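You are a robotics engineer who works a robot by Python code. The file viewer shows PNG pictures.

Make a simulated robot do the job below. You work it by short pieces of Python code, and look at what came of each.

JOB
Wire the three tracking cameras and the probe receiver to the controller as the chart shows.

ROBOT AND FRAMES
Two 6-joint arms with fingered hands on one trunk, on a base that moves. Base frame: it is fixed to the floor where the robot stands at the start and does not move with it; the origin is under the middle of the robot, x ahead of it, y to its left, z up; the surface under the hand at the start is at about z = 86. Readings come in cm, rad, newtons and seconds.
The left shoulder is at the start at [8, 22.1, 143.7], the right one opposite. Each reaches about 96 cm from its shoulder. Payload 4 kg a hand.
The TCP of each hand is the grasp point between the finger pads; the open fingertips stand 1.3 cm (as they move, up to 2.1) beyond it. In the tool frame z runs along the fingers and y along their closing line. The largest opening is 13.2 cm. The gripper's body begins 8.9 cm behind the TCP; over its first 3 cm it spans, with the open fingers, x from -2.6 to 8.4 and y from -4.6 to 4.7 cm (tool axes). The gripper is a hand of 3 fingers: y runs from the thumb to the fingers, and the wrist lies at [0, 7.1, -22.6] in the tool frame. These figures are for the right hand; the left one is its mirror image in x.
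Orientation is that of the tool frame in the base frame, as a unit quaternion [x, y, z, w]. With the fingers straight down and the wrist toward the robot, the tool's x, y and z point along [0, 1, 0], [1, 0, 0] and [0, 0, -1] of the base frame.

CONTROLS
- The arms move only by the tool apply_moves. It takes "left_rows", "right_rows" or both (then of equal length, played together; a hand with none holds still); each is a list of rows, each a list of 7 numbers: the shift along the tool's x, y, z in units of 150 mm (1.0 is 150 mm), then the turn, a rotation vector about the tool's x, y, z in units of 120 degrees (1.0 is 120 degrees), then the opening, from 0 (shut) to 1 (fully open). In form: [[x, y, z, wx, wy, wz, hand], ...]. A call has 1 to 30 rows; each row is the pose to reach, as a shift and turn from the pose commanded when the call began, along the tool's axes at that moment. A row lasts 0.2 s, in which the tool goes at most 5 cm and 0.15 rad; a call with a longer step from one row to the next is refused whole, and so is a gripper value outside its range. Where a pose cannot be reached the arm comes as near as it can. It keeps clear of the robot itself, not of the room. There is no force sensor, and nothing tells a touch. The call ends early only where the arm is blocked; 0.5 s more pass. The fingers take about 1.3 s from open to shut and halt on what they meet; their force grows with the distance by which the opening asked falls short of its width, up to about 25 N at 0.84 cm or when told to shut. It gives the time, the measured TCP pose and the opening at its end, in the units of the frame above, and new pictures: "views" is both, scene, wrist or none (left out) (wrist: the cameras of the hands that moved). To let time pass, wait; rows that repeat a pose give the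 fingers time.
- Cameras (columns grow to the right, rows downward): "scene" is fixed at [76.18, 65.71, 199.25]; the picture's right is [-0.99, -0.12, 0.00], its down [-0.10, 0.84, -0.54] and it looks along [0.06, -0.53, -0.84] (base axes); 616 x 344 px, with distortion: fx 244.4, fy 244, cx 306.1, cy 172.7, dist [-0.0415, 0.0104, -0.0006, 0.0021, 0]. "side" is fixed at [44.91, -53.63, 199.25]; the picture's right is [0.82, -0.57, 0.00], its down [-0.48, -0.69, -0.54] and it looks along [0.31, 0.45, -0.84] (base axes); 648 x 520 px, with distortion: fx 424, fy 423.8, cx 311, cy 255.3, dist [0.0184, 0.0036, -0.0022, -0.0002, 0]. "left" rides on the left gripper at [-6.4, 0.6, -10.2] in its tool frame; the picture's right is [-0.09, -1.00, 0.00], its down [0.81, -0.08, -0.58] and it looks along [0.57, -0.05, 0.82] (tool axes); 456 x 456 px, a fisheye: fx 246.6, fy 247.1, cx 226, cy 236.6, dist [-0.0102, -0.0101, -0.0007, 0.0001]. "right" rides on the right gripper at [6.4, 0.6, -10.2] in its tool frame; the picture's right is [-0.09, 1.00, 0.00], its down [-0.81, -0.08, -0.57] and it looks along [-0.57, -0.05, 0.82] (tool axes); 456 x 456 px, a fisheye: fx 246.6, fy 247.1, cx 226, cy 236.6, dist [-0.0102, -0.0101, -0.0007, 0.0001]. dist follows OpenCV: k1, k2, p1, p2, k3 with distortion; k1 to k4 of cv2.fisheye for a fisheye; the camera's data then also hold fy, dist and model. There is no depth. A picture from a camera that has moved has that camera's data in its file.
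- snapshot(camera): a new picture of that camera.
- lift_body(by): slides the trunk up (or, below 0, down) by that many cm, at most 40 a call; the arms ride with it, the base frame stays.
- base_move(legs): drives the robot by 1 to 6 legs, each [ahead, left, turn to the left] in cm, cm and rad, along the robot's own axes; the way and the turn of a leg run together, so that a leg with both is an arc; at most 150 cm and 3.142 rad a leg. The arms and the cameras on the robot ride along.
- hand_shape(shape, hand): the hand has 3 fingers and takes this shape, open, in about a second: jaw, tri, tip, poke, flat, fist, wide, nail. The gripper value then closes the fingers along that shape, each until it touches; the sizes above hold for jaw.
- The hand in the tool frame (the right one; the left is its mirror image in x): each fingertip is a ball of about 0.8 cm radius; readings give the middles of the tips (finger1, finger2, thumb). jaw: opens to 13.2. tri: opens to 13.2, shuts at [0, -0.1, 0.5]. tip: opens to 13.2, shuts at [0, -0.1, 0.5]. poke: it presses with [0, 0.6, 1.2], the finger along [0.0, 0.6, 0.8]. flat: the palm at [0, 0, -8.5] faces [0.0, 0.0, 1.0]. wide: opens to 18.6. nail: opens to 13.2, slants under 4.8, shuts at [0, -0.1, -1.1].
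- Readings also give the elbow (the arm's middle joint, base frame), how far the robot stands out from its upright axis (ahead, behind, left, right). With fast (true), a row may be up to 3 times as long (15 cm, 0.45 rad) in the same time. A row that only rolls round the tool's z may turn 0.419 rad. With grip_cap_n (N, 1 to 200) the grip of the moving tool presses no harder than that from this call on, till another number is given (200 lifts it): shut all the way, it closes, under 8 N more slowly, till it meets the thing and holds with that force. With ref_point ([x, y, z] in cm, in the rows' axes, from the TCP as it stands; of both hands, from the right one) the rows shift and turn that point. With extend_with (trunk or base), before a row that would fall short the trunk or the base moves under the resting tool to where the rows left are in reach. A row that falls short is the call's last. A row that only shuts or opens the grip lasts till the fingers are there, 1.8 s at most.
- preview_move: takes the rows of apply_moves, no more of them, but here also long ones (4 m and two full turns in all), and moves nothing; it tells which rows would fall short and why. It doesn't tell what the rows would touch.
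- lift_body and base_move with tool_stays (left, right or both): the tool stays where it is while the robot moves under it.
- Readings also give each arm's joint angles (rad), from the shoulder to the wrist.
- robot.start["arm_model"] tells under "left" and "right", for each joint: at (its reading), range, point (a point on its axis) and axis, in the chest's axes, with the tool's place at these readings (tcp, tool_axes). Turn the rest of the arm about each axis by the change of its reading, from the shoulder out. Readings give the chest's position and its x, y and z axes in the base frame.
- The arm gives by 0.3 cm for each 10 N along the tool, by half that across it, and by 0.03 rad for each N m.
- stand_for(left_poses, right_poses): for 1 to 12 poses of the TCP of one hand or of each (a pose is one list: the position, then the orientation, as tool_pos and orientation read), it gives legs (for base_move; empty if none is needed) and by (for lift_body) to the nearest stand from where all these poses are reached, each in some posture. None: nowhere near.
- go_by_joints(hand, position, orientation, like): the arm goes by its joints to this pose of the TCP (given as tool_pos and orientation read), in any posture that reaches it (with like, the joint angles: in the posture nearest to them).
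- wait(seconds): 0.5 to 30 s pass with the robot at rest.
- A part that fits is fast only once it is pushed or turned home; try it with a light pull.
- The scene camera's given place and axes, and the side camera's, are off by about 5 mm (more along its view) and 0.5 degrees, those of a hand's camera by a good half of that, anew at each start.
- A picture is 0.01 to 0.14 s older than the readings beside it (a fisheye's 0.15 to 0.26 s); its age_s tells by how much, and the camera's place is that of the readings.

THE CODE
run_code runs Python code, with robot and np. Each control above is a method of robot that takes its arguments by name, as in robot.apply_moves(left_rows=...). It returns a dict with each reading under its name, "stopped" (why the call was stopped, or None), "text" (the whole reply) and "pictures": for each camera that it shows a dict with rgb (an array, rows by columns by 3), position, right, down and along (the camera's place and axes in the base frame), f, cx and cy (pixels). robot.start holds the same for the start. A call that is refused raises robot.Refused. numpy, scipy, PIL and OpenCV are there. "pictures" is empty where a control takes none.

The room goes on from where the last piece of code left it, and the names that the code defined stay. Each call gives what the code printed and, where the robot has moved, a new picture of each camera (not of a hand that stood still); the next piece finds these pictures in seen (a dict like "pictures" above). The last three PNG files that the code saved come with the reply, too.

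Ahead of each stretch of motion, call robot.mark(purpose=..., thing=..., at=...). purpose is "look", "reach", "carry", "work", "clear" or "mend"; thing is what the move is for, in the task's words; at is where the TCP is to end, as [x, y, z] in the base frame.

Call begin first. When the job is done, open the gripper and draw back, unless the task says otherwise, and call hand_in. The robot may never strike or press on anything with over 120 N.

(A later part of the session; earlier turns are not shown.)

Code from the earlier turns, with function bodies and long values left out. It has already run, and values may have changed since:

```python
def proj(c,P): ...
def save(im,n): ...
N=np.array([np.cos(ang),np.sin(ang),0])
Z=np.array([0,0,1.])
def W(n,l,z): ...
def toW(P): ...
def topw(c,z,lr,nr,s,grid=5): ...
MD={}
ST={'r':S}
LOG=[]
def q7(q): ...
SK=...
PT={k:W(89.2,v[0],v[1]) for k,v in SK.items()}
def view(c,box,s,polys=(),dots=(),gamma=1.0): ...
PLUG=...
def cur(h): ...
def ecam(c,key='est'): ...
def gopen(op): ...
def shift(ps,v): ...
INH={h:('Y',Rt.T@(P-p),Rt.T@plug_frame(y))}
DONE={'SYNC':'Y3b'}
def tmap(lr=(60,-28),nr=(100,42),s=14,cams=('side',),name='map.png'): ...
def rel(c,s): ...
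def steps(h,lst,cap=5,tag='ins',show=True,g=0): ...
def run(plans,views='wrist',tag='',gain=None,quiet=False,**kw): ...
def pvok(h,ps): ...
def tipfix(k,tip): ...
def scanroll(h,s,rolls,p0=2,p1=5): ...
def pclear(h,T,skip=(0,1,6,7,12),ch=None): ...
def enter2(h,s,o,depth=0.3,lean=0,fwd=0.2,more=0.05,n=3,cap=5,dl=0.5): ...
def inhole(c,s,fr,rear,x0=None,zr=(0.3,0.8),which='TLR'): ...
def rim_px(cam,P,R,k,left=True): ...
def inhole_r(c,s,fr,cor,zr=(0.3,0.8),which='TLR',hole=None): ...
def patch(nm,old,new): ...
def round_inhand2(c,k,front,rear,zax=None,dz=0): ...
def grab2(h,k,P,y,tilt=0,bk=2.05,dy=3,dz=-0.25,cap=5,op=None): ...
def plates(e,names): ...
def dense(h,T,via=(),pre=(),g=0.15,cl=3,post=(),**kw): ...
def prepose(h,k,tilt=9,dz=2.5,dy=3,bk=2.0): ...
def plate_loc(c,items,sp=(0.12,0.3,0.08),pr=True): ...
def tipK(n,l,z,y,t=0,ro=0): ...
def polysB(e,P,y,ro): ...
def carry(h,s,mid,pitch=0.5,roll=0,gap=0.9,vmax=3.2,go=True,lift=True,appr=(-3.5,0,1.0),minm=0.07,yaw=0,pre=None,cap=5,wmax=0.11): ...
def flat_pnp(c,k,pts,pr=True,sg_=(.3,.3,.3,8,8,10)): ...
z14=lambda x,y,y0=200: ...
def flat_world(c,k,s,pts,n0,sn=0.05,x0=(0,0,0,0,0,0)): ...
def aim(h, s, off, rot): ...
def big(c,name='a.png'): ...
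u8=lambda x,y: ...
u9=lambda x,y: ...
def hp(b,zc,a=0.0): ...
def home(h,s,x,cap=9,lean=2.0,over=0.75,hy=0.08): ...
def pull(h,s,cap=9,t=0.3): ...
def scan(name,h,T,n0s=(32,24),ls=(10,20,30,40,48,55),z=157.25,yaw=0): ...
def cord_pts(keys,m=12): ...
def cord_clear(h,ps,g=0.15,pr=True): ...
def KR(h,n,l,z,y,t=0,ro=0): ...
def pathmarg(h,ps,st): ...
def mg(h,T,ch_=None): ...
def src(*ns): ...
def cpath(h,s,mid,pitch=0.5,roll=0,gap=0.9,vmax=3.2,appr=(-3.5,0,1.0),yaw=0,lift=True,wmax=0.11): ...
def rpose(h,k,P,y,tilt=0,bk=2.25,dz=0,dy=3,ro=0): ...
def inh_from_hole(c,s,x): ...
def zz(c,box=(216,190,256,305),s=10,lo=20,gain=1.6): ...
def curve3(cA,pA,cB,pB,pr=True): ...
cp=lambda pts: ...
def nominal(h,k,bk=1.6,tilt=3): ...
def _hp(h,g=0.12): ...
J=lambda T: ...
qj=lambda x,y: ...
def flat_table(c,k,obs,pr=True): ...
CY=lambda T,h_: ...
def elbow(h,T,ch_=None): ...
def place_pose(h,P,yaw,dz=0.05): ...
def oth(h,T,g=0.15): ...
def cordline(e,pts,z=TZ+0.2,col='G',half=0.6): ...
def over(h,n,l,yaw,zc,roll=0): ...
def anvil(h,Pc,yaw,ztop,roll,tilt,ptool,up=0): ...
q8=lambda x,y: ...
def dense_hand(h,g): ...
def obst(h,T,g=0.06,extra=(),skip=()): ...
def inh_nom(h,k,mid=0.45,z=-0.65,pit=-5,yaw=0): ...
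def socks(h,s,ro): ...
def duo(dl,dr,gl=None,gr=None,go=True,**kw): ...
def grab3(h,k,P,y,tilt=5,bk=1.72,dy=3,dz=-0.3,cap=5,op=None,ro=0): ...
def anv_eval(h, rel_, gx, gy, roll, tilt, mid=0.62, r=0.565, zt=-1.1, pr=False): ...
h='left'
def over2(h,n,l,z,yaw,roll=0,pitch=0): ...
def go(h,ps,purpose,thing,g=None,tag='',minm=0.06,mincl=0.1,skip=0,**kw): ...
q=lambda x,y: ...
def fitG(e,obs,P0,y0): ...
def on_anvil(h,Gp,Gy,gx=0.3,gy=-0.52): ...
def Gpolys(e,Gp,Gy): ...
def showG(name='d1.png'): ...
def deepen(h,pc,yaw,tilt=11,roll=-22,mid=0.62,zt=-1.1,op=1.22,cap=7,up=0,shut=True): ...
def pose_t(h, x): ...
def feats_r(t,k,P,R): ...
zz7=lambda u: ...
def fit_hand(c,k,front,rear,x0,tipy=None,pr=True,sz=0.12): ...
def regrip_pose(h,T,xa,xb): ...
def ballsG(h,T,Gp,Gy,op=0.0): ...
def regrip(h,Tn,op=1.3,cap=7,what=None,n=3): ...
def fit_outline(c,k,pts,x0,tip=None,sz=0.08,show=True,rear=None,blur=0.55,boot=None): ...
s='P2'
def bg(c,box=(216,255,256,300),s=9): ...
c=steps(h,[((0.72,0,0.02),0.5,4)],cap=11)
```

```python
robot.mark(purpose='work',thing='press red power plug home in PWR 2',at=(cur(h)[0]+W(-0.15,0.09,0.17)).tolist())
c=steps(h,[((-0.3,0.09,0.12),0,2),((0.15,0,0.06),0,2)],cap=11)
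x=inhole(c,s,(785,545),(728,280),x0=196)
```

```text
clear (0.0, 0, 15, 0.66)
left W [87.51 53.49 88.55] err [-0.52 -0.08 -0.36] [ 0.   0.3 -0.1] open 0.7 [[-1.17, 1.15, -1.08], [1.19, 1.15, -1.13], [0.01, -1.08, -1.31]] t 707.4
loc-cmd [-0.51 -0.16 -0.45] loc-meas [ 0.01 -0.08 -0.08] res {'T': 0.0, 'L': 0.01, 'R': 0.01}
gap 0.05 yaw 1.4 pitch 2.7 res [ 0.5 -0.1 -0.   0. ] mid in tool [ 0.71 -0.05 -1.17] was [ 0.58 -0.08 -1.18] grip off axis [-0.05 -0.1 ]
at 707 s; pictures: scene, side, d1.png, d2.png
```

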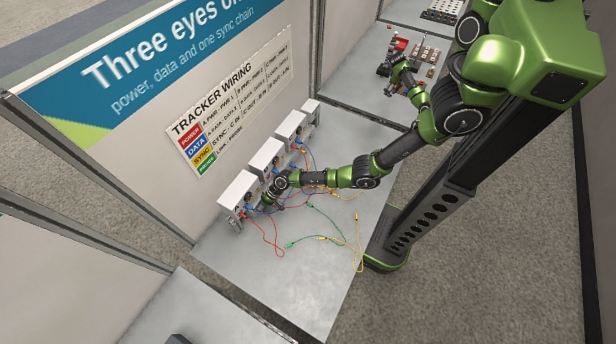

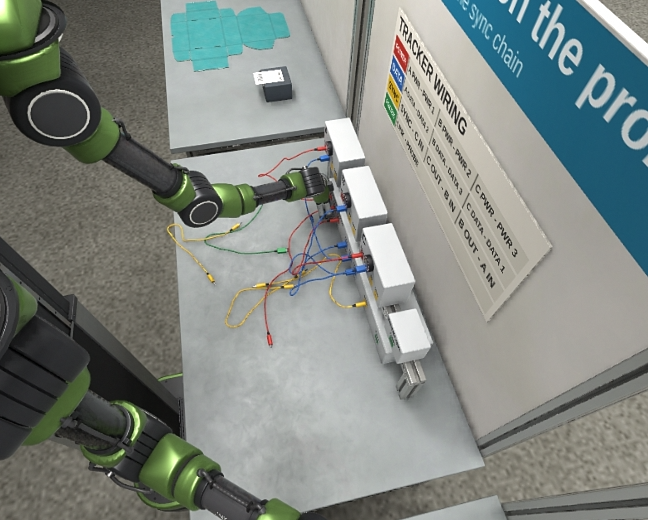

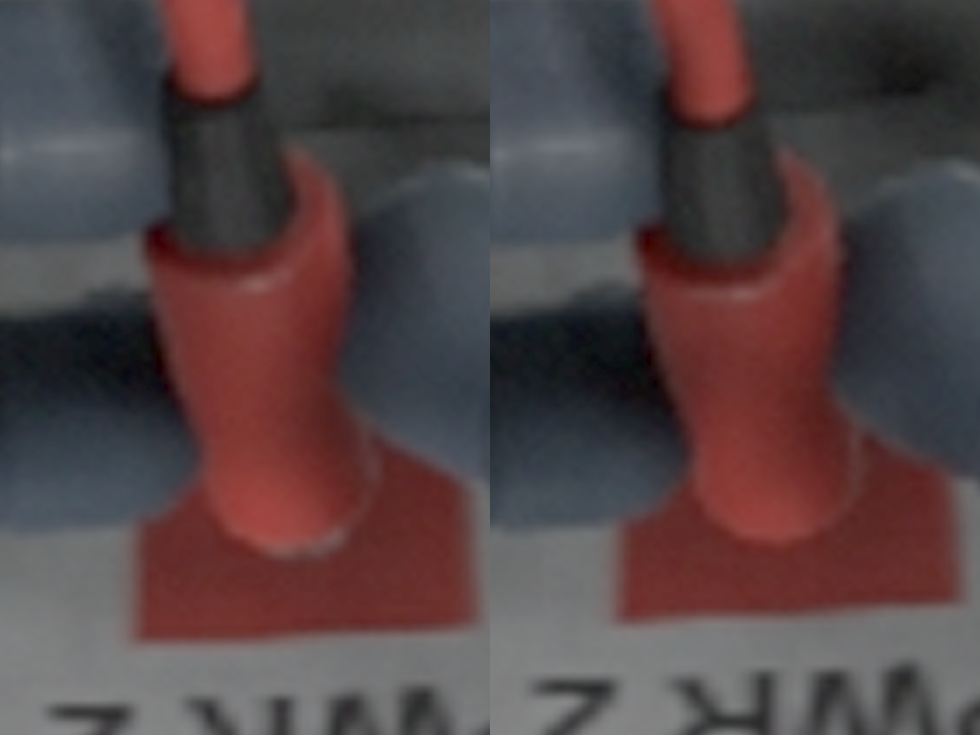

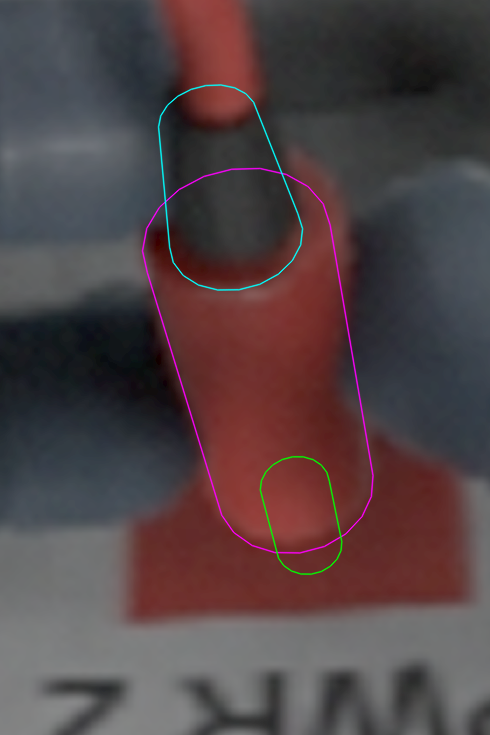

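```python
robot.mark(purpose='work',thing='press red power plug home in PWR 2',at=(cur(h)[0]+W(0.2,0,0.05)).tolist())
c=steps(h,[((0.2,0.0,0.05),0,2)],cap=11)
x=inhole(c,s,(785,545),(728,280),x0=196)
def edge_gap(c,x=(232,243),yr=(265,300)):
    im=c['rgb'].astype(float)[yr[0]:yr[1],x[0]:x[1]].mean(1); return im.round(0)
a_=[x_ for x_ in LOG[-8:] if x_['name']=='left'][-2:]
print(np.c_[np.arange(270,294),edge_gap(a_[0],(235,240),(270,294)),edge_gap(a_[1],(235,240),(270,294))].astype(int))
```

```text
clear (-0.2, 0, 15, 0.66)
left W [87.6  53.51 88.69] err [-0.63 -0.05 -0.27] [-0.   0.4 -0. ] open 0.69 [[-1.17, 1.15, -1.08], [1.19, 1.15, -1.13], [0.01, -1.08, -1.31]] t 708.1
loc-cmd [-0.68 -0.13 -0.44] loc-meas [-0.05 -0.07 -0.16] res {'T': 0.01, 'L': 0.02, 'R': 0.02}
gap -0.10 yaw 1.1 pitch 3.2 res [ 0. -0.  0. -0.] mid in tool [ 0.79 -0.05 -1.08] was [ 0.58 -0.08 -1.18] grip off axis [-0.04 -0.11]
[[270  86  21  18  79  19  17]
 [271  91  23  20  82  20  17]
 [272  96  25  22  86  22  19]
 [273  99  25  23  88  23  19]
 [274 101  26  24  90  23  21]
 [275 102  27  25  90  25  23]
 [276  99  29  26  85  26  24]
 [277  84  23  20  69  17  15]
 [278  67  16  13  57  13  11]
 [279  59  13  12  54  13  12]
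 [280  58  15  13  55  14  13]
 [281  57  15  13  54  13  12]
 [282  58  15  14  55  14  13]
 [283  59  16  14  56  15  13]
 [284  60  15  14  57  15  13]
 [285  60  16  14  54  15  13]
 [286  58  16  14  53  23  22]
 [287  55  21  20  63  47  46]
 [288  63  42  42  68  63  63]
 [289  73  65  65  67  67  68]
 [290  71  69  70  67  67  68]
 [291  71  71  72  68  68  69]
 [292  71  72  73  70  69  71]
 [293  71  72  73  70  71  72]]
at 708 s; pictures: scene, side, d1.png, d2.png
```

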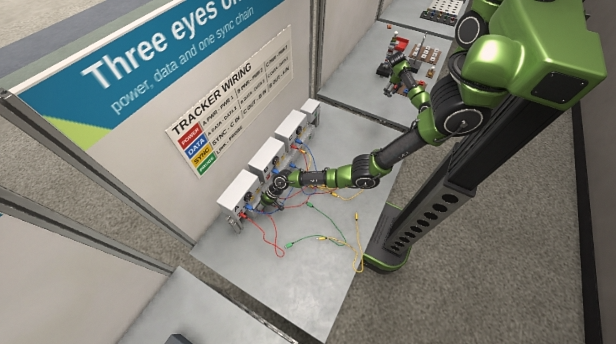

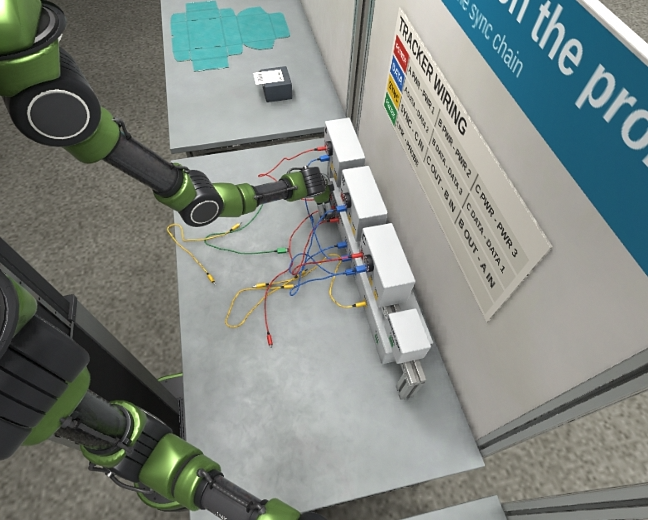

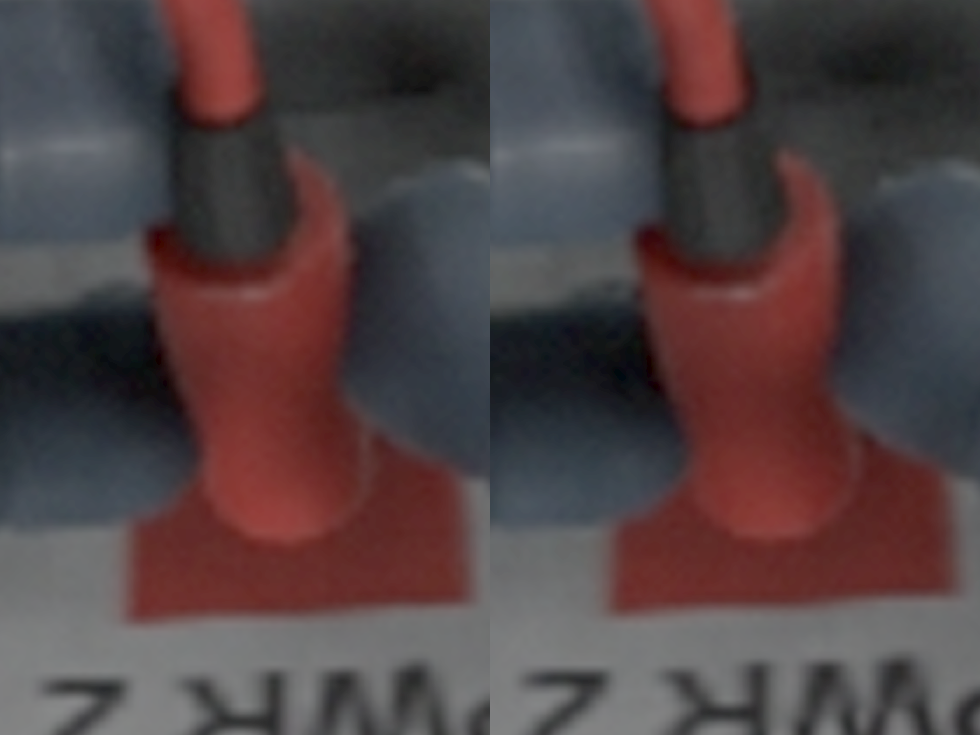

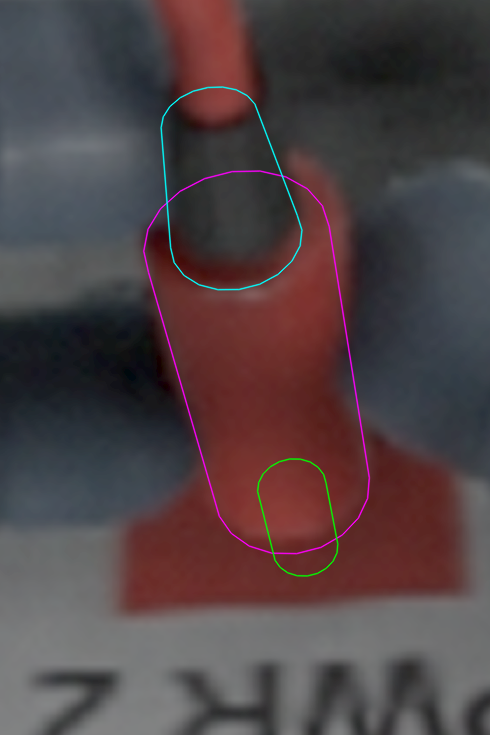

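```python
from scipy.ndimage import map_coordinates
def gap_meas(c,s,pr=True,show=False):
    # along the picture of the line from the plug's top to the plate's top edge: body front and plate edge
    e=ecam(c,'loc'); k=SK[s][2]; d=PLUG[k]; S=PT[s]; v=S-e['position']; v/=np.linalg.norm(v); up=-(v-(v@N)*N); up/=np.linalg.norm(up)
    if not d['round']: up=Z.copy()
    ts=np.linspace(0.1,1.9,181); P=S+np.outer(ts,up); uv=proj(e,P); im=c['rgb'].astype(float); side=np.cross(N,up)
    prof=np.mean([np.stack([map_coordinates(im[...,j],proj(e,P+o*side)[:,::-1].T,order=1) for j in range(3)],1) for o in(-0.08,0,0.08)],0)
    tedge=1.2/up[2]; g=np.gradient(prof,axis=0); col={'R':0,'Y':0,'G':1,'B':2}[k]
    m=(ts>tedge-0.25)&(ts<tedge+0.25); ch_=prof[:,2 if k!='B' else 0]; w=np.clip(np.gradient(ch_),0,None)*m; w=w*(w>0.3*w.max()); te=(w*ts).sum()/w.sum()
    m=(ts<te-0.25); w=np.clip(-np.gradient(prof[:,col]),0,None)*m; i=w.argmax(); w=w*(w>0.4*w.max())*(np.abs(ts-ts[i])<0.15); tb=(w*ts).sum()/w.sum()
    slope=abs(v@up)/(v@N); gap=(d['t']/2-(tb-(te-tedge)))/slope
    if pr: print(s,'plate edge %.2f (%.2f) body %.2f slope %.2f -> gap %.2f'%(te,tedge,tb,slope,gap))
    return gap
for x_ in a_: gap_meas(x_,'P2')
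gap_meas(LOG[419],'APWR')
for i,x_ in enumerate(LOG):
    if 'loc' in x_ and x_['tag'] in('ins','home') and i<415:
        p=toW(x_['loc'][0]); s_=min(DONE,key=lambda q:np.linalg.norm(toW(PT[q])[1:]-p[1:]))
        if SK[s_][2] in 'RY' and p[0]>87.0:
            try: print(i,p.round(2),end=' '); gap_meas(x_,s_)
            except Exception as e_: print(e_)
```

```text
P2 plate edge 1.04 (1.22) body 0.41 slope 0.59 -> gap -0.05
P2 plate edge 1.04 (1.22) body 0.48 slope 0.60 -> gap -0.14
APWR plate edge 1.21 (1.41) body 0.57 slope 0.90 -> gap -0.23
190 [87.61 48.18 89.37] P3 plate edge 1.00 (1.20) body 0.28 slope 0.77 -> gap 0.11
194 [87.01 48.22 89.18] P3 plate edge 1.01 (1.20) body 0.40 slope 0.72 -> gap -0.04
343 [ 87.15  67.33 102.25] APWR plate edge 1.08 (1.27) body 0.19 slope 0.91 -> gap 0.21
344 [ 87.21  67.34 102.29] APWR plate edge 1.08 (1.27) body 0.14 slope 0.90 -> gap 0.26
at 708 s; pictures: none, as the robot has not moved
```

```python
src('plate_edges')
for i,x_ in enumerate(LOG):
    if x_['name'] in MD and 186<i<200: print(i,x_['name'],x_['tag'],toW(x_['tool'][0]).round(2),'loc' in x_)
```

```text
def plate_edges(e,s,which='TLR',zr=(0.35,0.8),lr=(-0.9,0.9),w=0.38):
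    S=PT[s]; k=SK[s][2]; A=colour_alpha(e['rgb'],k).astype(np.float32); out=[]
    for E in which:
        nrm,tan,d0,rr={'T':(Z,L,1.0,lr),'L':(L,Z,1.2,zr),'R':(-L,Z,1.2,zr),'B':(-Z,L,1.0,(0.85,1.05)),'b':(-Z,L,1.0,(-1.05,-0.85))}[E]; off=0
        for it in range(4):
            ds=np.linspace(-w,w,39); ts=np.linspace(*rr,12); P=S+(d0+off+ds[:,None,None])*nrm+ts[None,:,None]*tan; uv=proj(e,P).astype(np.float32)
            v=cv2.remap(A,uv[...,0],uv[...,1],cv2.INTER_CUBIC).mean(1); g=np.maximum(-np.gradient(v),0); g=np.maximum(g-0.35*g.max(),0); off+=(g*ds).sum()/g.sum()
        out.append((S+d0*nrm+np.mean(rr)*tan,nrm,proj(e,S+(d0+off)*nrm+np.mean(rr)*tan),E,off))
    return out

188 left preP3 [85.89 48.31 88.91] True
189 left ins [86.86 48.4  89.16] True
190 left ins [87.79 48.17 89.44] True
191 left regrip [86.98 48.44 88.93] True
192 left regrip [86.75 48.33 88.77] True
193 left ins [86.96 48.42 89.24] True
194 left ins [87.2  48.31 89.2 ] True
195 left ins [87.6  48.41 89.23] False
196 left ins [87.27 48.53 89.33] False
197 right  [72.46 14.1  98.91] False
at 708 s; pictures: none, as the robot has not moved
```

```python
def gap_meas(c,s,pr=True):
    e=ecam(c,'loc'); k=SK[s][2]; d=PLUG[k]; S=PT[s]; v=S-e['position']; v/=np.linalg.norm(v); up=-(v-(v@N)*N); up/=np.linalg.norm(up)
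    if not d['round']: up=Z.copy()
    ts=np.linspace(0.0,1.7,171); P=S+np.outer(ts,up); im=c['rgb'].astype(float); side=np.cross(N,up)
    prof=np.mean([np.stack([map_coordinates(im[...,j],proj(e,P+o*side)[:,::-1].T,order=1) for j in range(3)],1) for o in(-0.06,0,0.06)],0)
    tedge=1.0/up[2]; col={'R':0,'Y':0,'G':1,'B':2}[k]
    m=(ts>tedge-0.25)&(ts<tedge+0.25); ch_=prof[:,2 if k!='B' else 0]; w=np.clip(np.gradient(ch_),0,None)*m; w=w*(w>0.3*w.max()); te=(w*ts).sum()/w.sum()
    m=(ts<te-0.25); w=np.clip(-np.gradient(prof[:,col]),0,None)*m; i=w.argmax(); w=w*(w>0.4*w.max())*(np.abs(ts-ts[i])<0.15); tb=(w*ts).sum()/w.sum()
    slope=abs(v@up)/(v@N); gap=(d['t']/2-0.025-(tb-(te-tedge)))/slope
    if pr: print(s,'plate edge %.2f (%.2f) body %.2f slope %.2f -> gap %.2f'%(te,tedge,tb,slope,gap))
    return gap
for x_ in a_: gap_meas(x_,'P2')
for i,s_ in((418,'APWR'),(419,'APWR'),(420,'APWR'),(195,'P3'),(196,'P3')):
    x_=LOG[i]; plate_loc(x_,{s_:dict(which='TLR',zr=(0.5,0.85))},pr=False); print(i,end=' '); gap_meas(x_,s_)
I_=INH[h]; inhole(LOG[419],'APWR',(270,563),(222,232),x0=196)
for i,x_ in enumerate(LOG):
    if x_['name'] in MD and x_['tag']=='ins': print(i,x_['name'][0],toW(x_['tool'][0]).round(1),end=' | ')
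```

```text
P2 plate edge 1.03 (1.01) body 0.42 slope 0.59 -> gap 0.24
P2 plate edge 1.04 (1.01) body 0.48 slope 0.60 -> gap 0.15
418 APWR plate edge 1.16 (1.17) body 0.11 slope 0.92 -> gap 0.46
419 APWR plate edge 1.16 (1.17) body 0.54 slope 0.90 -> gap -0.01
420 APWR plate edge 1.16 (1.17) body 0.61 slope 0.89 -> gap -0.09
195 P3 plate edge 0.98 (1.00) body 0.44 slope 0.72 -> gap 0.12
196 P3 plate edge 0.97 (1.00) body 0.46 slope 0.71 -> gap 0.07
loc-cmd [-0.94 -0.17 -0.02] loc-meas [-0.43 -0.1   0.12] res {'T': -0.02, 'L': -0.13, 'R': -0.13}
gap -0.06 yaw 5.2 pitch 3.0 res [ 4.2 -1.   0.  -0. ] mid in tool [ 0.93 -0.05 -0.83] was [ 0.58 -0.08 -1.18] grip off axis [-0.18 -0.1 ]
126 r [86.3 28.2 88.8] | 127 r [86.8 28.2 89. ] | 128 r [87.3 28.3 89.2] | 129 r [87.2 28.3 89.3] | 138 r [86.3 33.3 89.1] | 139 r [87.3 33.5 89.2] | 140 r [87.2 33.3 89.3] | 152 r [86.3 38.3 89. ] | 153 r [86.7 38.2 89.2] | 154 r [87.2 38.4 89.4] | 160 r [86.6 58.7 89.1] | 161 r [86.8 58.6 89.8] | 162 r [87.3 58.6 89.8] | 163 r [86.9 58.6 89.9] | 189 l [86.9 48.4 89.2] | 190 l [87.8 48.2 89.4] | 193 l [87.  48.4 89.2] | 194 l [87.2 48.3 89.2] | 195 l [87.6 48.4 89.2] | 196 l [87.3 48.5 89.3] | 208 r [ 86.8  63.6 102. ] | 209 r [ 87.   63.6 102.2] | 211 r [ 87.2  63.2 102.2] | 212 r [ 87.4  63.3 102.4] | 213 r [ 87.3  63.2 102.5] | 226 r [ 86.3  42.6 102. ] | 229 r [ 86.4  42.6 101.9] | 230 r [ 86.7  42.6 102.4] | 231 r [ 87.4  42.5 102.6] | 232 r [ 87.4  42.5 102.6] | 233 r [ 87.2  42.6 102.7] | 246 r [ 86.5  21.5 102.1] | 247 r [ 87.4  21.5 102.2] | 248 r [ 87.2  21.6 102.3] | 282 r [ 86.5  25.7 101.4] | 283 r [ 86.5  25.6 101.6] | 286 r [ 86.5  25.5 102.3] | 287 r [ 86.7  25.9 102.8] | 290 r [ 87.   25.7 101.8] | 291 r [ 87.4  25.6 102.2] | 292 r [ 87.3  25.7 102.2] | 295 l [ 85.8  38.1 101.5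] | 296 l [ 86.   37.9 101.5] | 297 l [ 86.1  37.9 102.4] | 342 l [ 87.   67.4 102.2] | 343 l [ 87.4  67.3 102.3] | 344 l [ 87.3  67.4 102.3] | 348 l [ 87.3  67.4 102.7] | 367 l [ 86.9  67.3 102.2] | 368 l [ 87.   67.3 102.5] | 415 l [ 86.7  67.4 102. ] | 416 l [ 86.9  67.4 101.8] | 417 l [ 87.   67.5 101.8] | 418 l [ 87.6  67.3 101.7] | 419 l [ 87.7  67.3 101.7] | 420 l [ 87.5  67.3 101.8] | 462 l [87.1 53.4 88.5] | 463 l [87.2 53.4 88.6] | 464 l [87.5 53.4 88.5] | 465 l [87.7 53.5 88.6] | 466 l [87.7 53.4 88.7] |
at 708 s; pictures: d2.png
```

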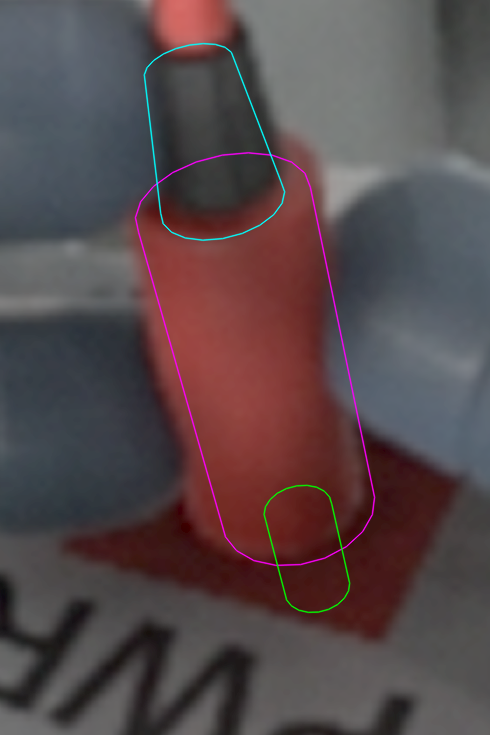

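```python
robot.mark(purpose='work',thing='press red power plug home in PWR 2',at=(cur(h)[0]+W(0.05,0.03,0.12)).tolist())
c=steps(h,[((-0.25,0.03,0.06),0,2),((0.33,0,0.06),0,2)],cap=12)
plate_loc(c,{s:dict(which='TLR',zr=(0.4,0.8))}); gap_meas(c,s)
```

```text
clear (-0.3, 0, 15, 0.66)
left W [87.7  53.53 88.78] err [-0.61 -0.07 -0.3 ] [-0.   0.5 -0.1] open 0.69 [[-1.17, 1.15, -1.08], [1.19, 1.15, -1.13], [0.01, -1.08, -1.31]] t 709.2
loc-cmd [-0.63 -0.13 -0.42] loc-meas [-0.02 -0.06 -0.12] res {'T': 0.0, 'L': 0.01, 'R': 0.01}
P2 plate edge 1.03 (1.01) body 0.60 slope 0.62 -> gap -0.07
at 709 s; pictures: scene, side, d1.png
```

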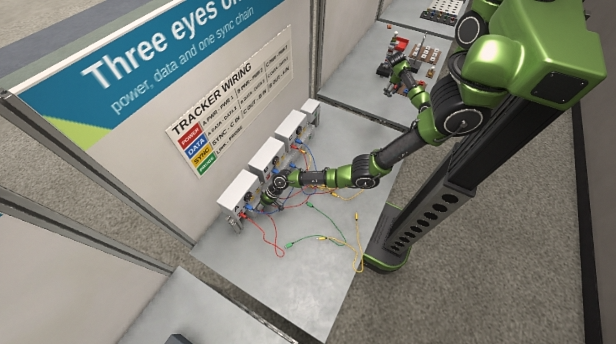

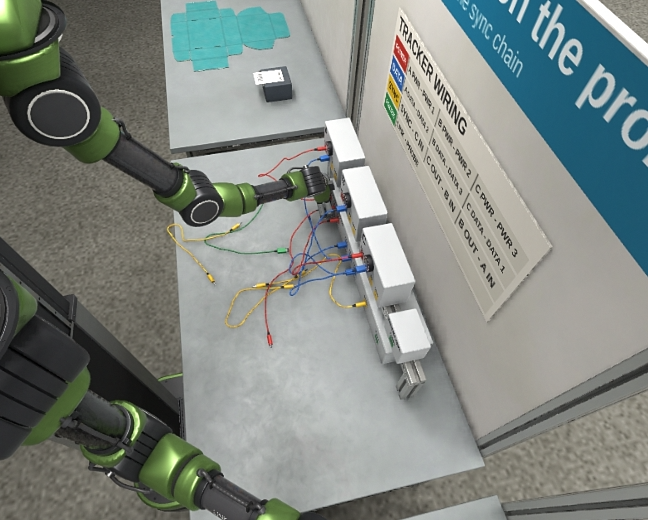

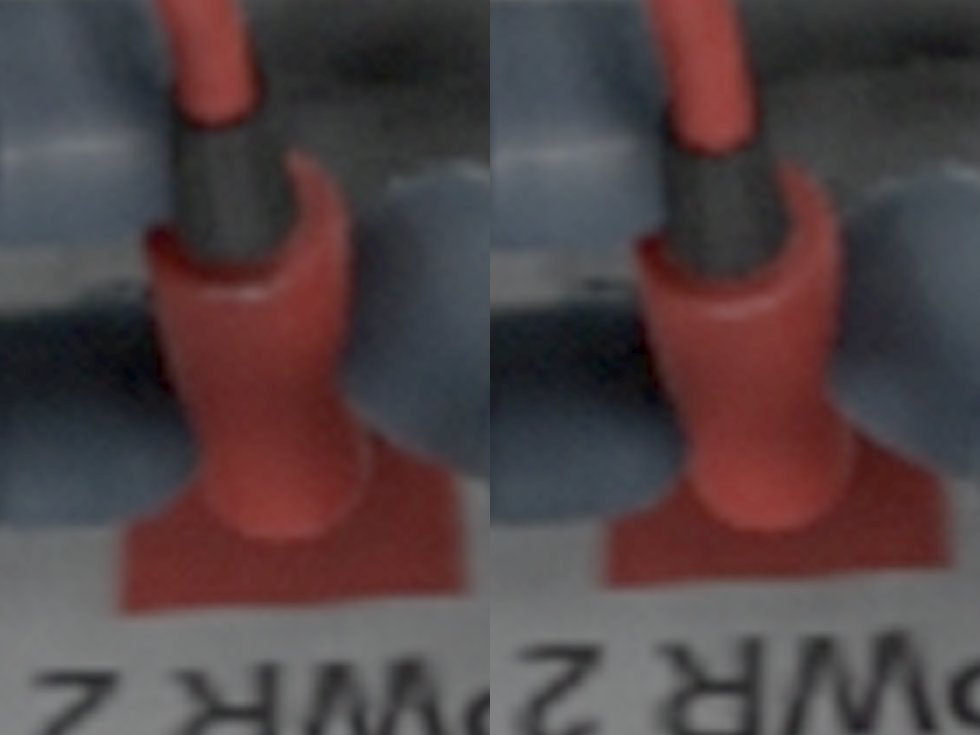

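```python
robot.mark(purpose='work',thing='check red power plug in PWR 2 with a light pull',at=(cur(h)[0]+W(-0.95,-0.08,-0.45)).tolist())
c=steps(h,[((-0.97,-0.1,-0.48),0,4)],cap=10)
plate_loc(c,{s:dict(which='TLR',zr=(0.4,0.8))}); gap_meas(c,s)
```

```text
clear (0.7, 0, 15, 0.68)
left W [87.6  53.52 88.72] err [0.26 0.02 0.11] [ 0.2  0.1 -0.2] open 0.64 [[-1.16, 1.13, -1.09], [1.21, 1.01, -1.08], [0.01, -1.18, -1.23]] t 710.3
loc-cmd [ 0.28 -0.04  0.01] loc-meas [ 0.02 -0.06 -0.1 ] res {'T': 0.0, 'L': 0.02, 'R': 0.02}
P2 plate edge 1.03 (1.01) body 0.59 slope 0.61 -> gap -0.06
at 710 s; pictures: scene, side, d1.png
```

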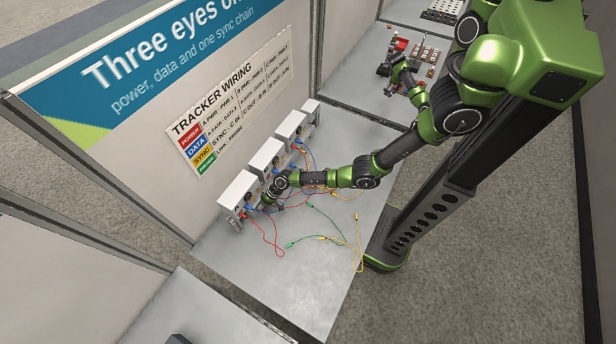

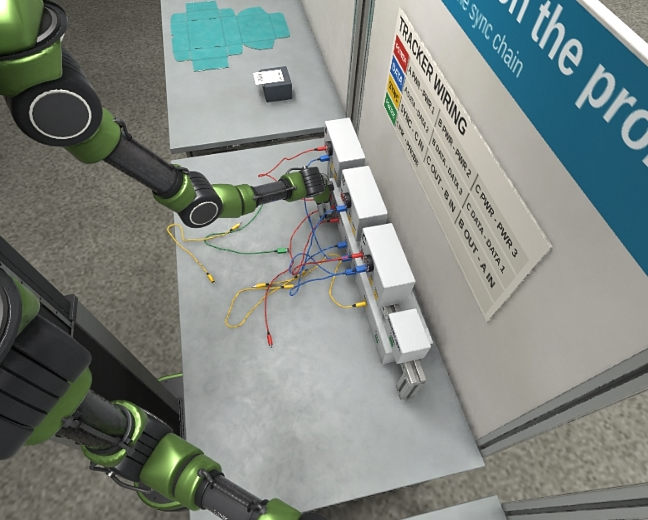

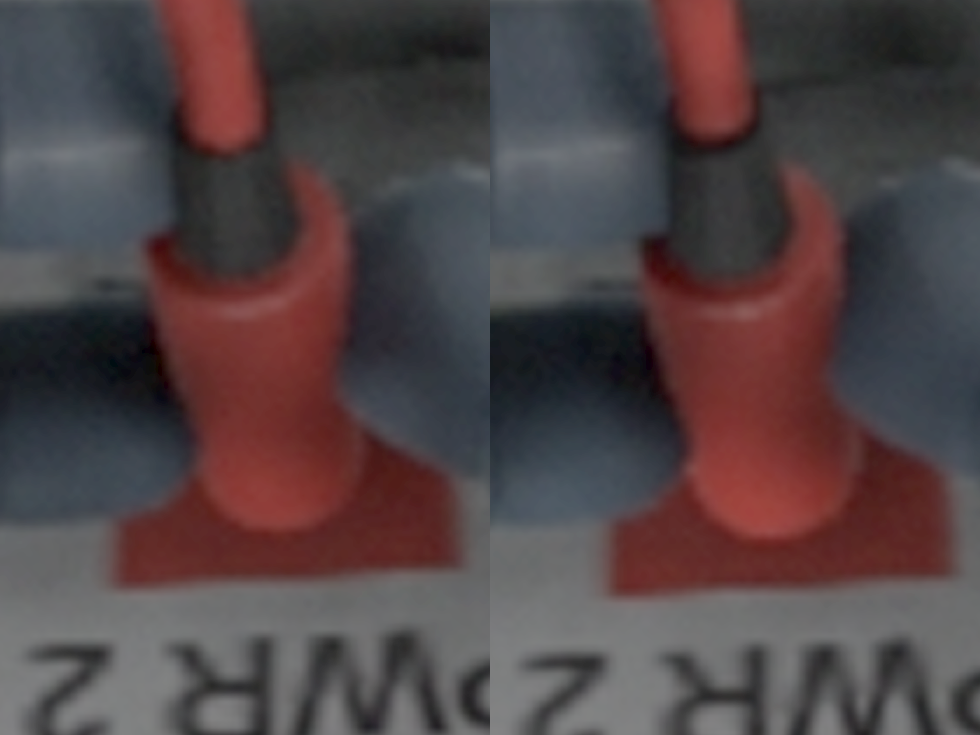

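```python
DONE['P2']='R3a'
ims=[]
chk=[(162,'P1'),(163,'P1'),(195,'P3'),(196,'P3'),(291,'CPWR'),(292,'CPWR'),(128,'D3'),(129,'D3'),(139,'D2'),(140,'D2'),(154,'D1'),(212,'ADATA'),(213,'ADATA'),(232,'BDATA'),(233,'BDATA'),(247,'CDATA'),(248,'CDATA')]
for i,s_ in chk:
    x_=LOG[i]
    try:
        plate_loc(x_,{s_:dict(which='TLR',zr=(0.55,0.85))},pr=False); print(i,end=' '); gap_meas(x_,s_)
    except Exception as e_: print(i,s_,e_)
for i in(163,196,292,129,140,154,213,233,248): ims.append(bg(LOG[i],(206,240,256,300),6))
ims.append(bg(c,(206,240,256,300),6))
save(np.vstack([np.hstack(ims[:5]),np.hstack(ims[5:])]),'a.png')
print([(i,x_['name'],x_['tag'],toW(x_['tool'][0]).round(1).tolist()) for i,x_ in enumerate(LOG[:126]) if x_['name'] in MD and toW(x_['tool'][0])[0]>86])
```

```text
162 P1 plate edge 1.03 (1.07) body 0.37 slope 0.87 -> gap 0.15
163 P1 plate edge 1.05 (1.08) body 0.43 slope 0.83 -> gap 0.11
195 P3 plate edge 0.98 (1.00) body 0.47 slope 0.72 -> gap 0.07
196 P3 plate edge 0.97 (1.00) body 0.48 slope 0.71 -> gap 0.05
291 CPWR plate edge 0.98 (1.00) body 0.59 slope 0.82 -> gap -0.08
292 CPWR plate edge 0.98 (1.00) body 0.59 slope 0.80 -> gap -0.08
128 D3 plate edge 1.01 (1.00) body 0.56 slope 0.79 -> gap -0.03
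129 D3 plate edge 1.00 (1.00) body 0.61 slope 0.79 -> gap -0.11
139 D2 plate edge 0.99 (1.00) body 0.51 slope 0.81 -> gap -0.00
140 D2 plate edge 1.00 (1.00) body 0.52 slope 0.79 -> gap 0.01
154 D1 plate edge 1.01 (1.00) body 0.61 slope 0.79 -> gap -0.09
212 ADATA plate edge 1.00 (1.00) body 0.54 slope 0.69 -> gap -0.02
213 ADATA plate edge 1.10 (1.00) body 0.69 slope 0.69 -> gap -0.10
232 BDATA plate edge 1.00 (1.00) body 0.54 slope 0.71 -> gap -0.03
233 BDATA plate edge 1.11 (1.00) body 0.65 slope 0.71 -> gap -0.02
247 CDATA plate edge 1.01 (1.00) body 0.63 slope 0.73 -> gap -0.13
248 CDATA plate edge 1.13 (1.00) body 0.71 slope 0.72 -> gap -0.07
[(43, 'left', 'push', [87.1, 17.4, 91.5]), (47, 'left', 'drop2', [87.1, 17.4, 91.6]), (71, 'right', 'enter', [86.4, 17.6, 88.2]), (73, 'right', 'enter2', [86.4, 17.6, 88.2]), (76, 'right', 'enter2', [86.8, 17.6, 88.5]), (79, 'right', 'enter3', [86.3, 17.3, 88.4]), (81, 'right', 'level', [86.2, 17.5, 88.8]), (82, 'right', '', [86.2, 17.5, 88.8]), (85, 'right', 'push', [86.3, 17.4, 88.8]), (87, 'right', 'push', [86.9, 17.3, 89.1]), (91, 'right', 'push', [86.4, 17.3, 88.8]), (93, 'right', 'push', [86.5, 17.3, 89.1]), (95, 'right', 'push', [86.9, 17.3, 89.8]), (97, 'right', 'push', [87.2, 17.3, 89.6]), (99, 'right', 'pull', [87.0, 17.3, 89.7]), (100, 'right', 'pull', [86.6, 17.5, 89.7]), (102, 'right', 'x', [86.4, 17.2, 89.7]), (106, 'right', '', [86.6, 17.5, 89.7])]
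at 710 s; pictures: a.png
```

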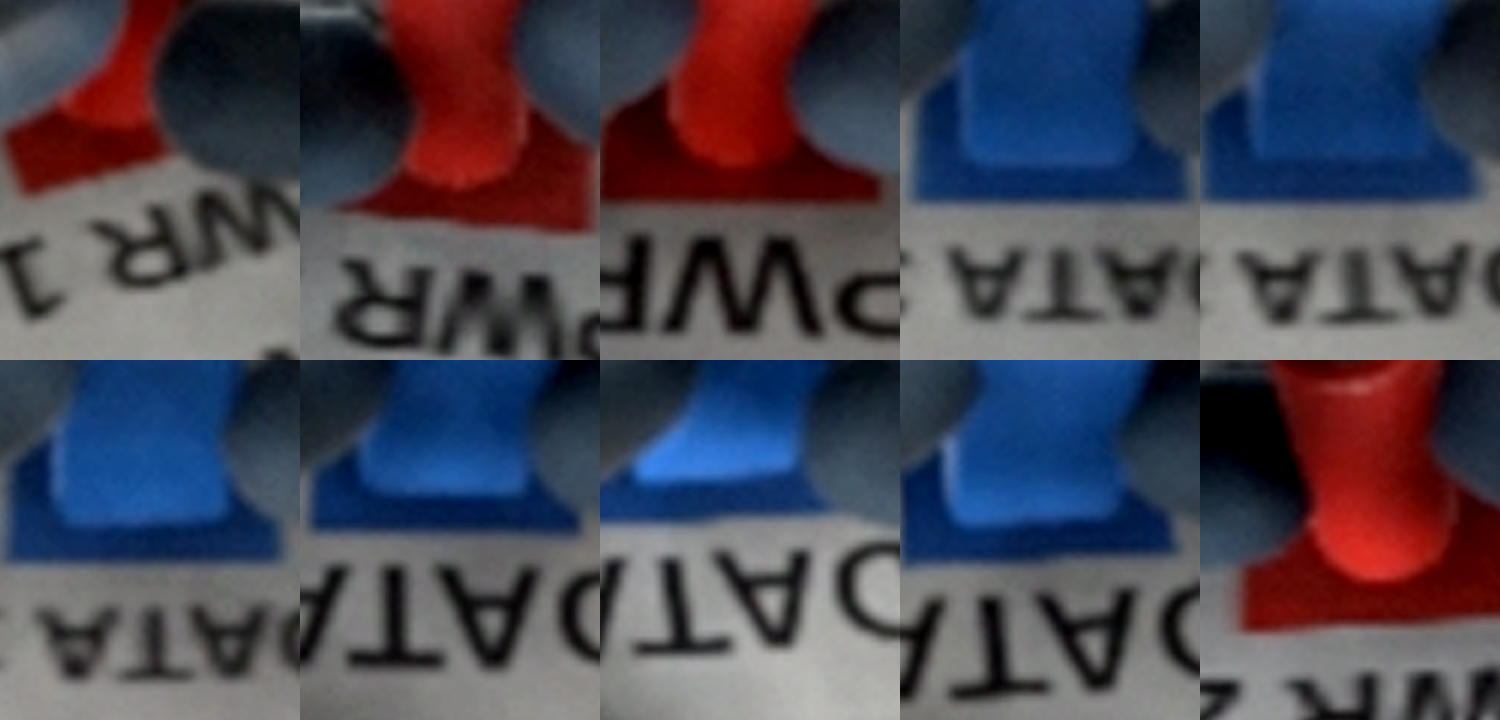

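```python
T0=cur(h); T1=shift(T0,W(0.2,0,0.0)); Tu=shift(T0,W(-2.6,-0.6,8.5))
robot.mark(purpose='clear',thing='seated plug in PWR 2',at=Tu[0].tolist())
ps=[shift(T1,W(-0.05,0,0.5)),shift(T1,W(-0.3,0,1.6)),shift(T1,W(-0.9,-0.1,3.6)),shift(T1,W(-1.9,-0.4,6.3)),shift(T1,W(-2.6,-0.55,8.0)),Tu]
print([obst(h,p,g=gopen(1.6),skip=('P2',)) for p in [T1]+ps[:2]]); cord_clear(h,ps)
if 'every row' in pvok(h,ps):
    r=run({h:([T1],gopen(1.6))},views='none'); r=run({h:(ps,None)},tag='up')
    c=ST[h]; save(view(c,(110,130,370,260),5,gamma=0.7),'a.png')
```

```text
[{'tip': 0.47, 'face': 0.48, 'lens': 4.44, 'P3': 0.28}, {'tip': 0.52, 'face': 0.53, 'lens': 4.55, 'P3': 0.56}, {'tip': 0.77, 'face': 0.79, 'lens': 4.95, 'P3': 1.39}]
{'B1': (4.0, 0, 35), 'B2': (9.4, 0, 9), 'B3': (3.0, 5, 15), 'R2': (1.0, 0, 7)} of 6
preview: every row is in reach
left W [87.63 53.61 88.6 ] err [ 0.09  0.11 -0.  ] [ 0.1  0.1 -0. ] open 1.38  t 711.1
left W [84.59 52.87 96.99] err [-0.15 -0.03 -0.11] [ 0.1  0.2 -0.1] open 1.57  t 712.8
at 713 s; pictures: scene, left, side, a.png
```

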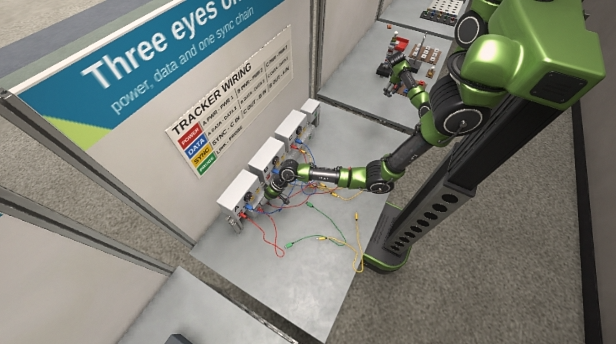

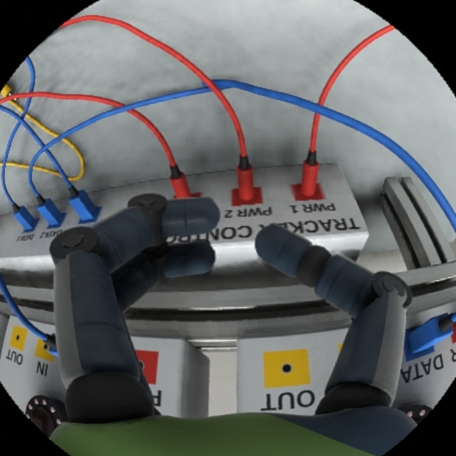

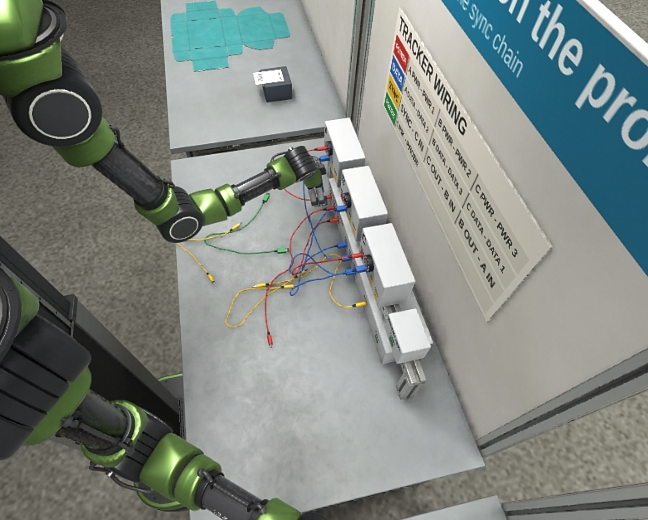

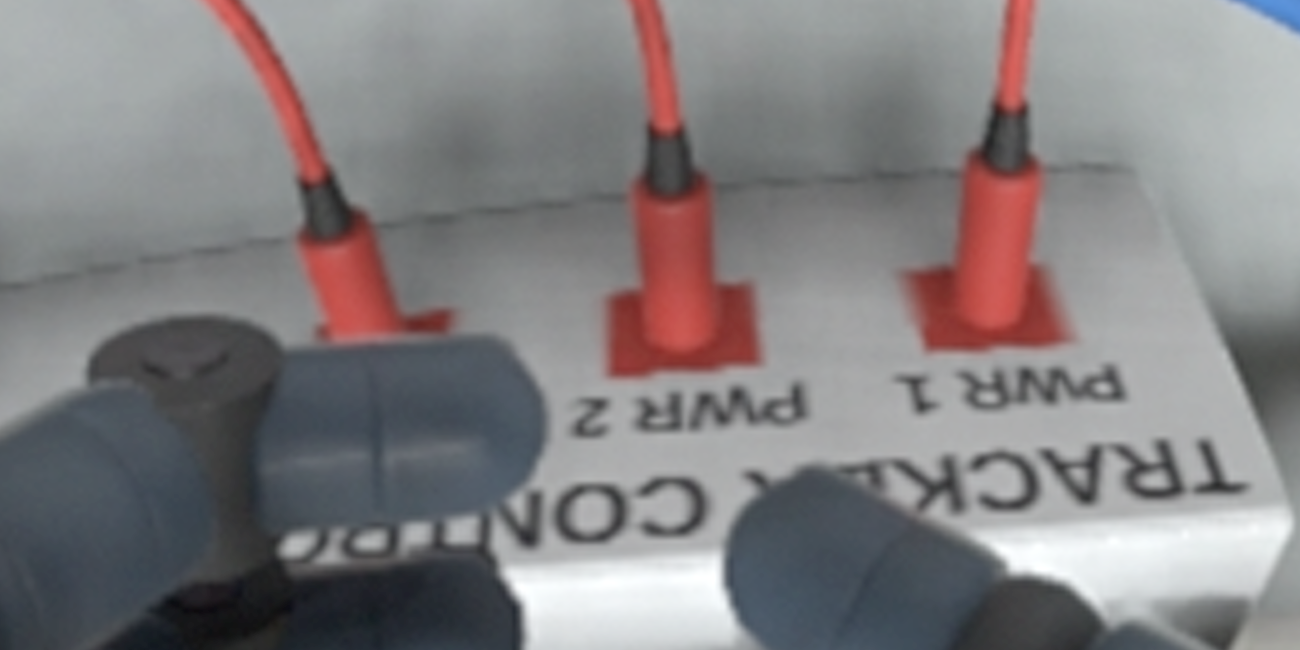

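```python
e=plate_loc(c,{'P2':dict(which='TLR',zr=(-0.6,0.6)),'P1':dict(which='TLR',zr=(-0.6,0.6))})
gap_meas(c,'P2'); gap_meas(c,'P1')
def rear_n(c,s,e=None,pr=True):
    # n of the body's rear end, from the colour step along the top line of the plug
    e=e or ecam(c,'loc'); k=SK[s][2]; d=PLUG[k]; S=PT[s]; v=S-2.7*N-e['position']; v/=np.linalg.norm(v); up=-(v-(v@N)*N); up/=np.linalg.norm(up)
    if not d['round']: up=Z.copy()
    ts=np.linspace(-4.6,-1.6,301); im=c['rgb'].astype(float); side=np.cross(N,up); out=[]
    col={'R':0,'Y':0,'G':1,'B':2}[k]
    for r_,(a,b),sg in((0.36,(-3.25,-2.1),1),(0.22,(-4.3,-3.3),-1)):
        P=S+np.outer(ts,N)+r_*up; prof=np.mean([map_coordinates(im[...,col],proj(e,P+o*side)[:,::-1].T,order=3) for o in(-0.05,0,0.05)],0)
        w=np.clip(sg*np.gradient(prof),0,None)*(ts>a)*(ts<b); i=w.argmax(); w=w*(w>0.4*w.max())*(np.abs(ts-ts[i])<0.2); out.append((w*ts).sum()/w.sum())
    if pr: print(s,'body rear %.2f boot end %.2f'%tuple(out))
    return out
for s_ in('P1','P2','P3','D1','D2','D3'): rear_n(c,s_)
im=topw(e,toW(PT['P2'])[2]+0.45,(62,45),(91,84),80,1); save(im,'a.png')
```

```text
loc-cmd [-0.    0.   -0.17] loc-meas [ 0.07  0.02 -0.11] res {'T': 0.01, 'L': 0.03, 'R': 0.03}
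P2 plate edge 0.99 (1.00) body 0.51 slope 1.08 -> gap 0.01
P1 plate edge 1.10 (1.05) body 0.50 slope 1.13 -> gap 0.08
P1 body rear -2.86 boot end -3.99
P2 body rear -2.83 boot end -4.00
P3 body rear -2.77 boot end -3.90
D1 body rear -2.72 boot end -3.91
D2 body rear -2.75 boot end -3.94
D3 body rear -2.76 boot end -3.95
at 713 s; pictures: a.png
```

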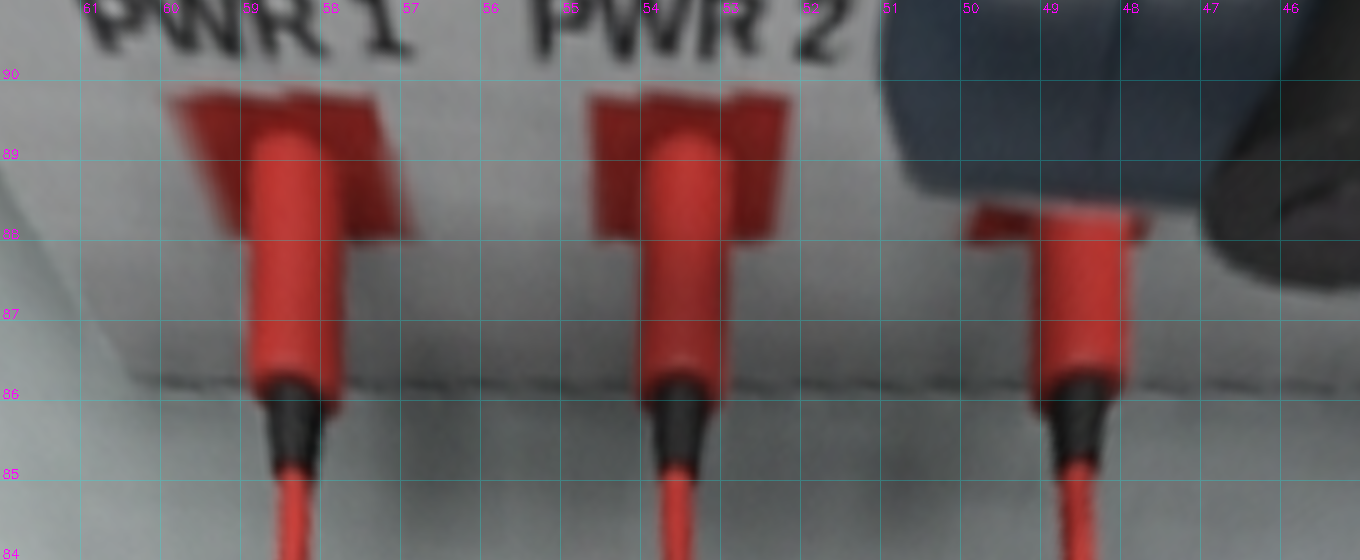

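```python
tmap(lr=(75,0),nr=(92,36),s=18,cams=('side',),name='map.png')
tmap(lr=(75,0),nr=(92,36),s=18,cams=('scene',),name='map2.png')
```

```text
at 713 s; pictures: map.png, map2.png
```

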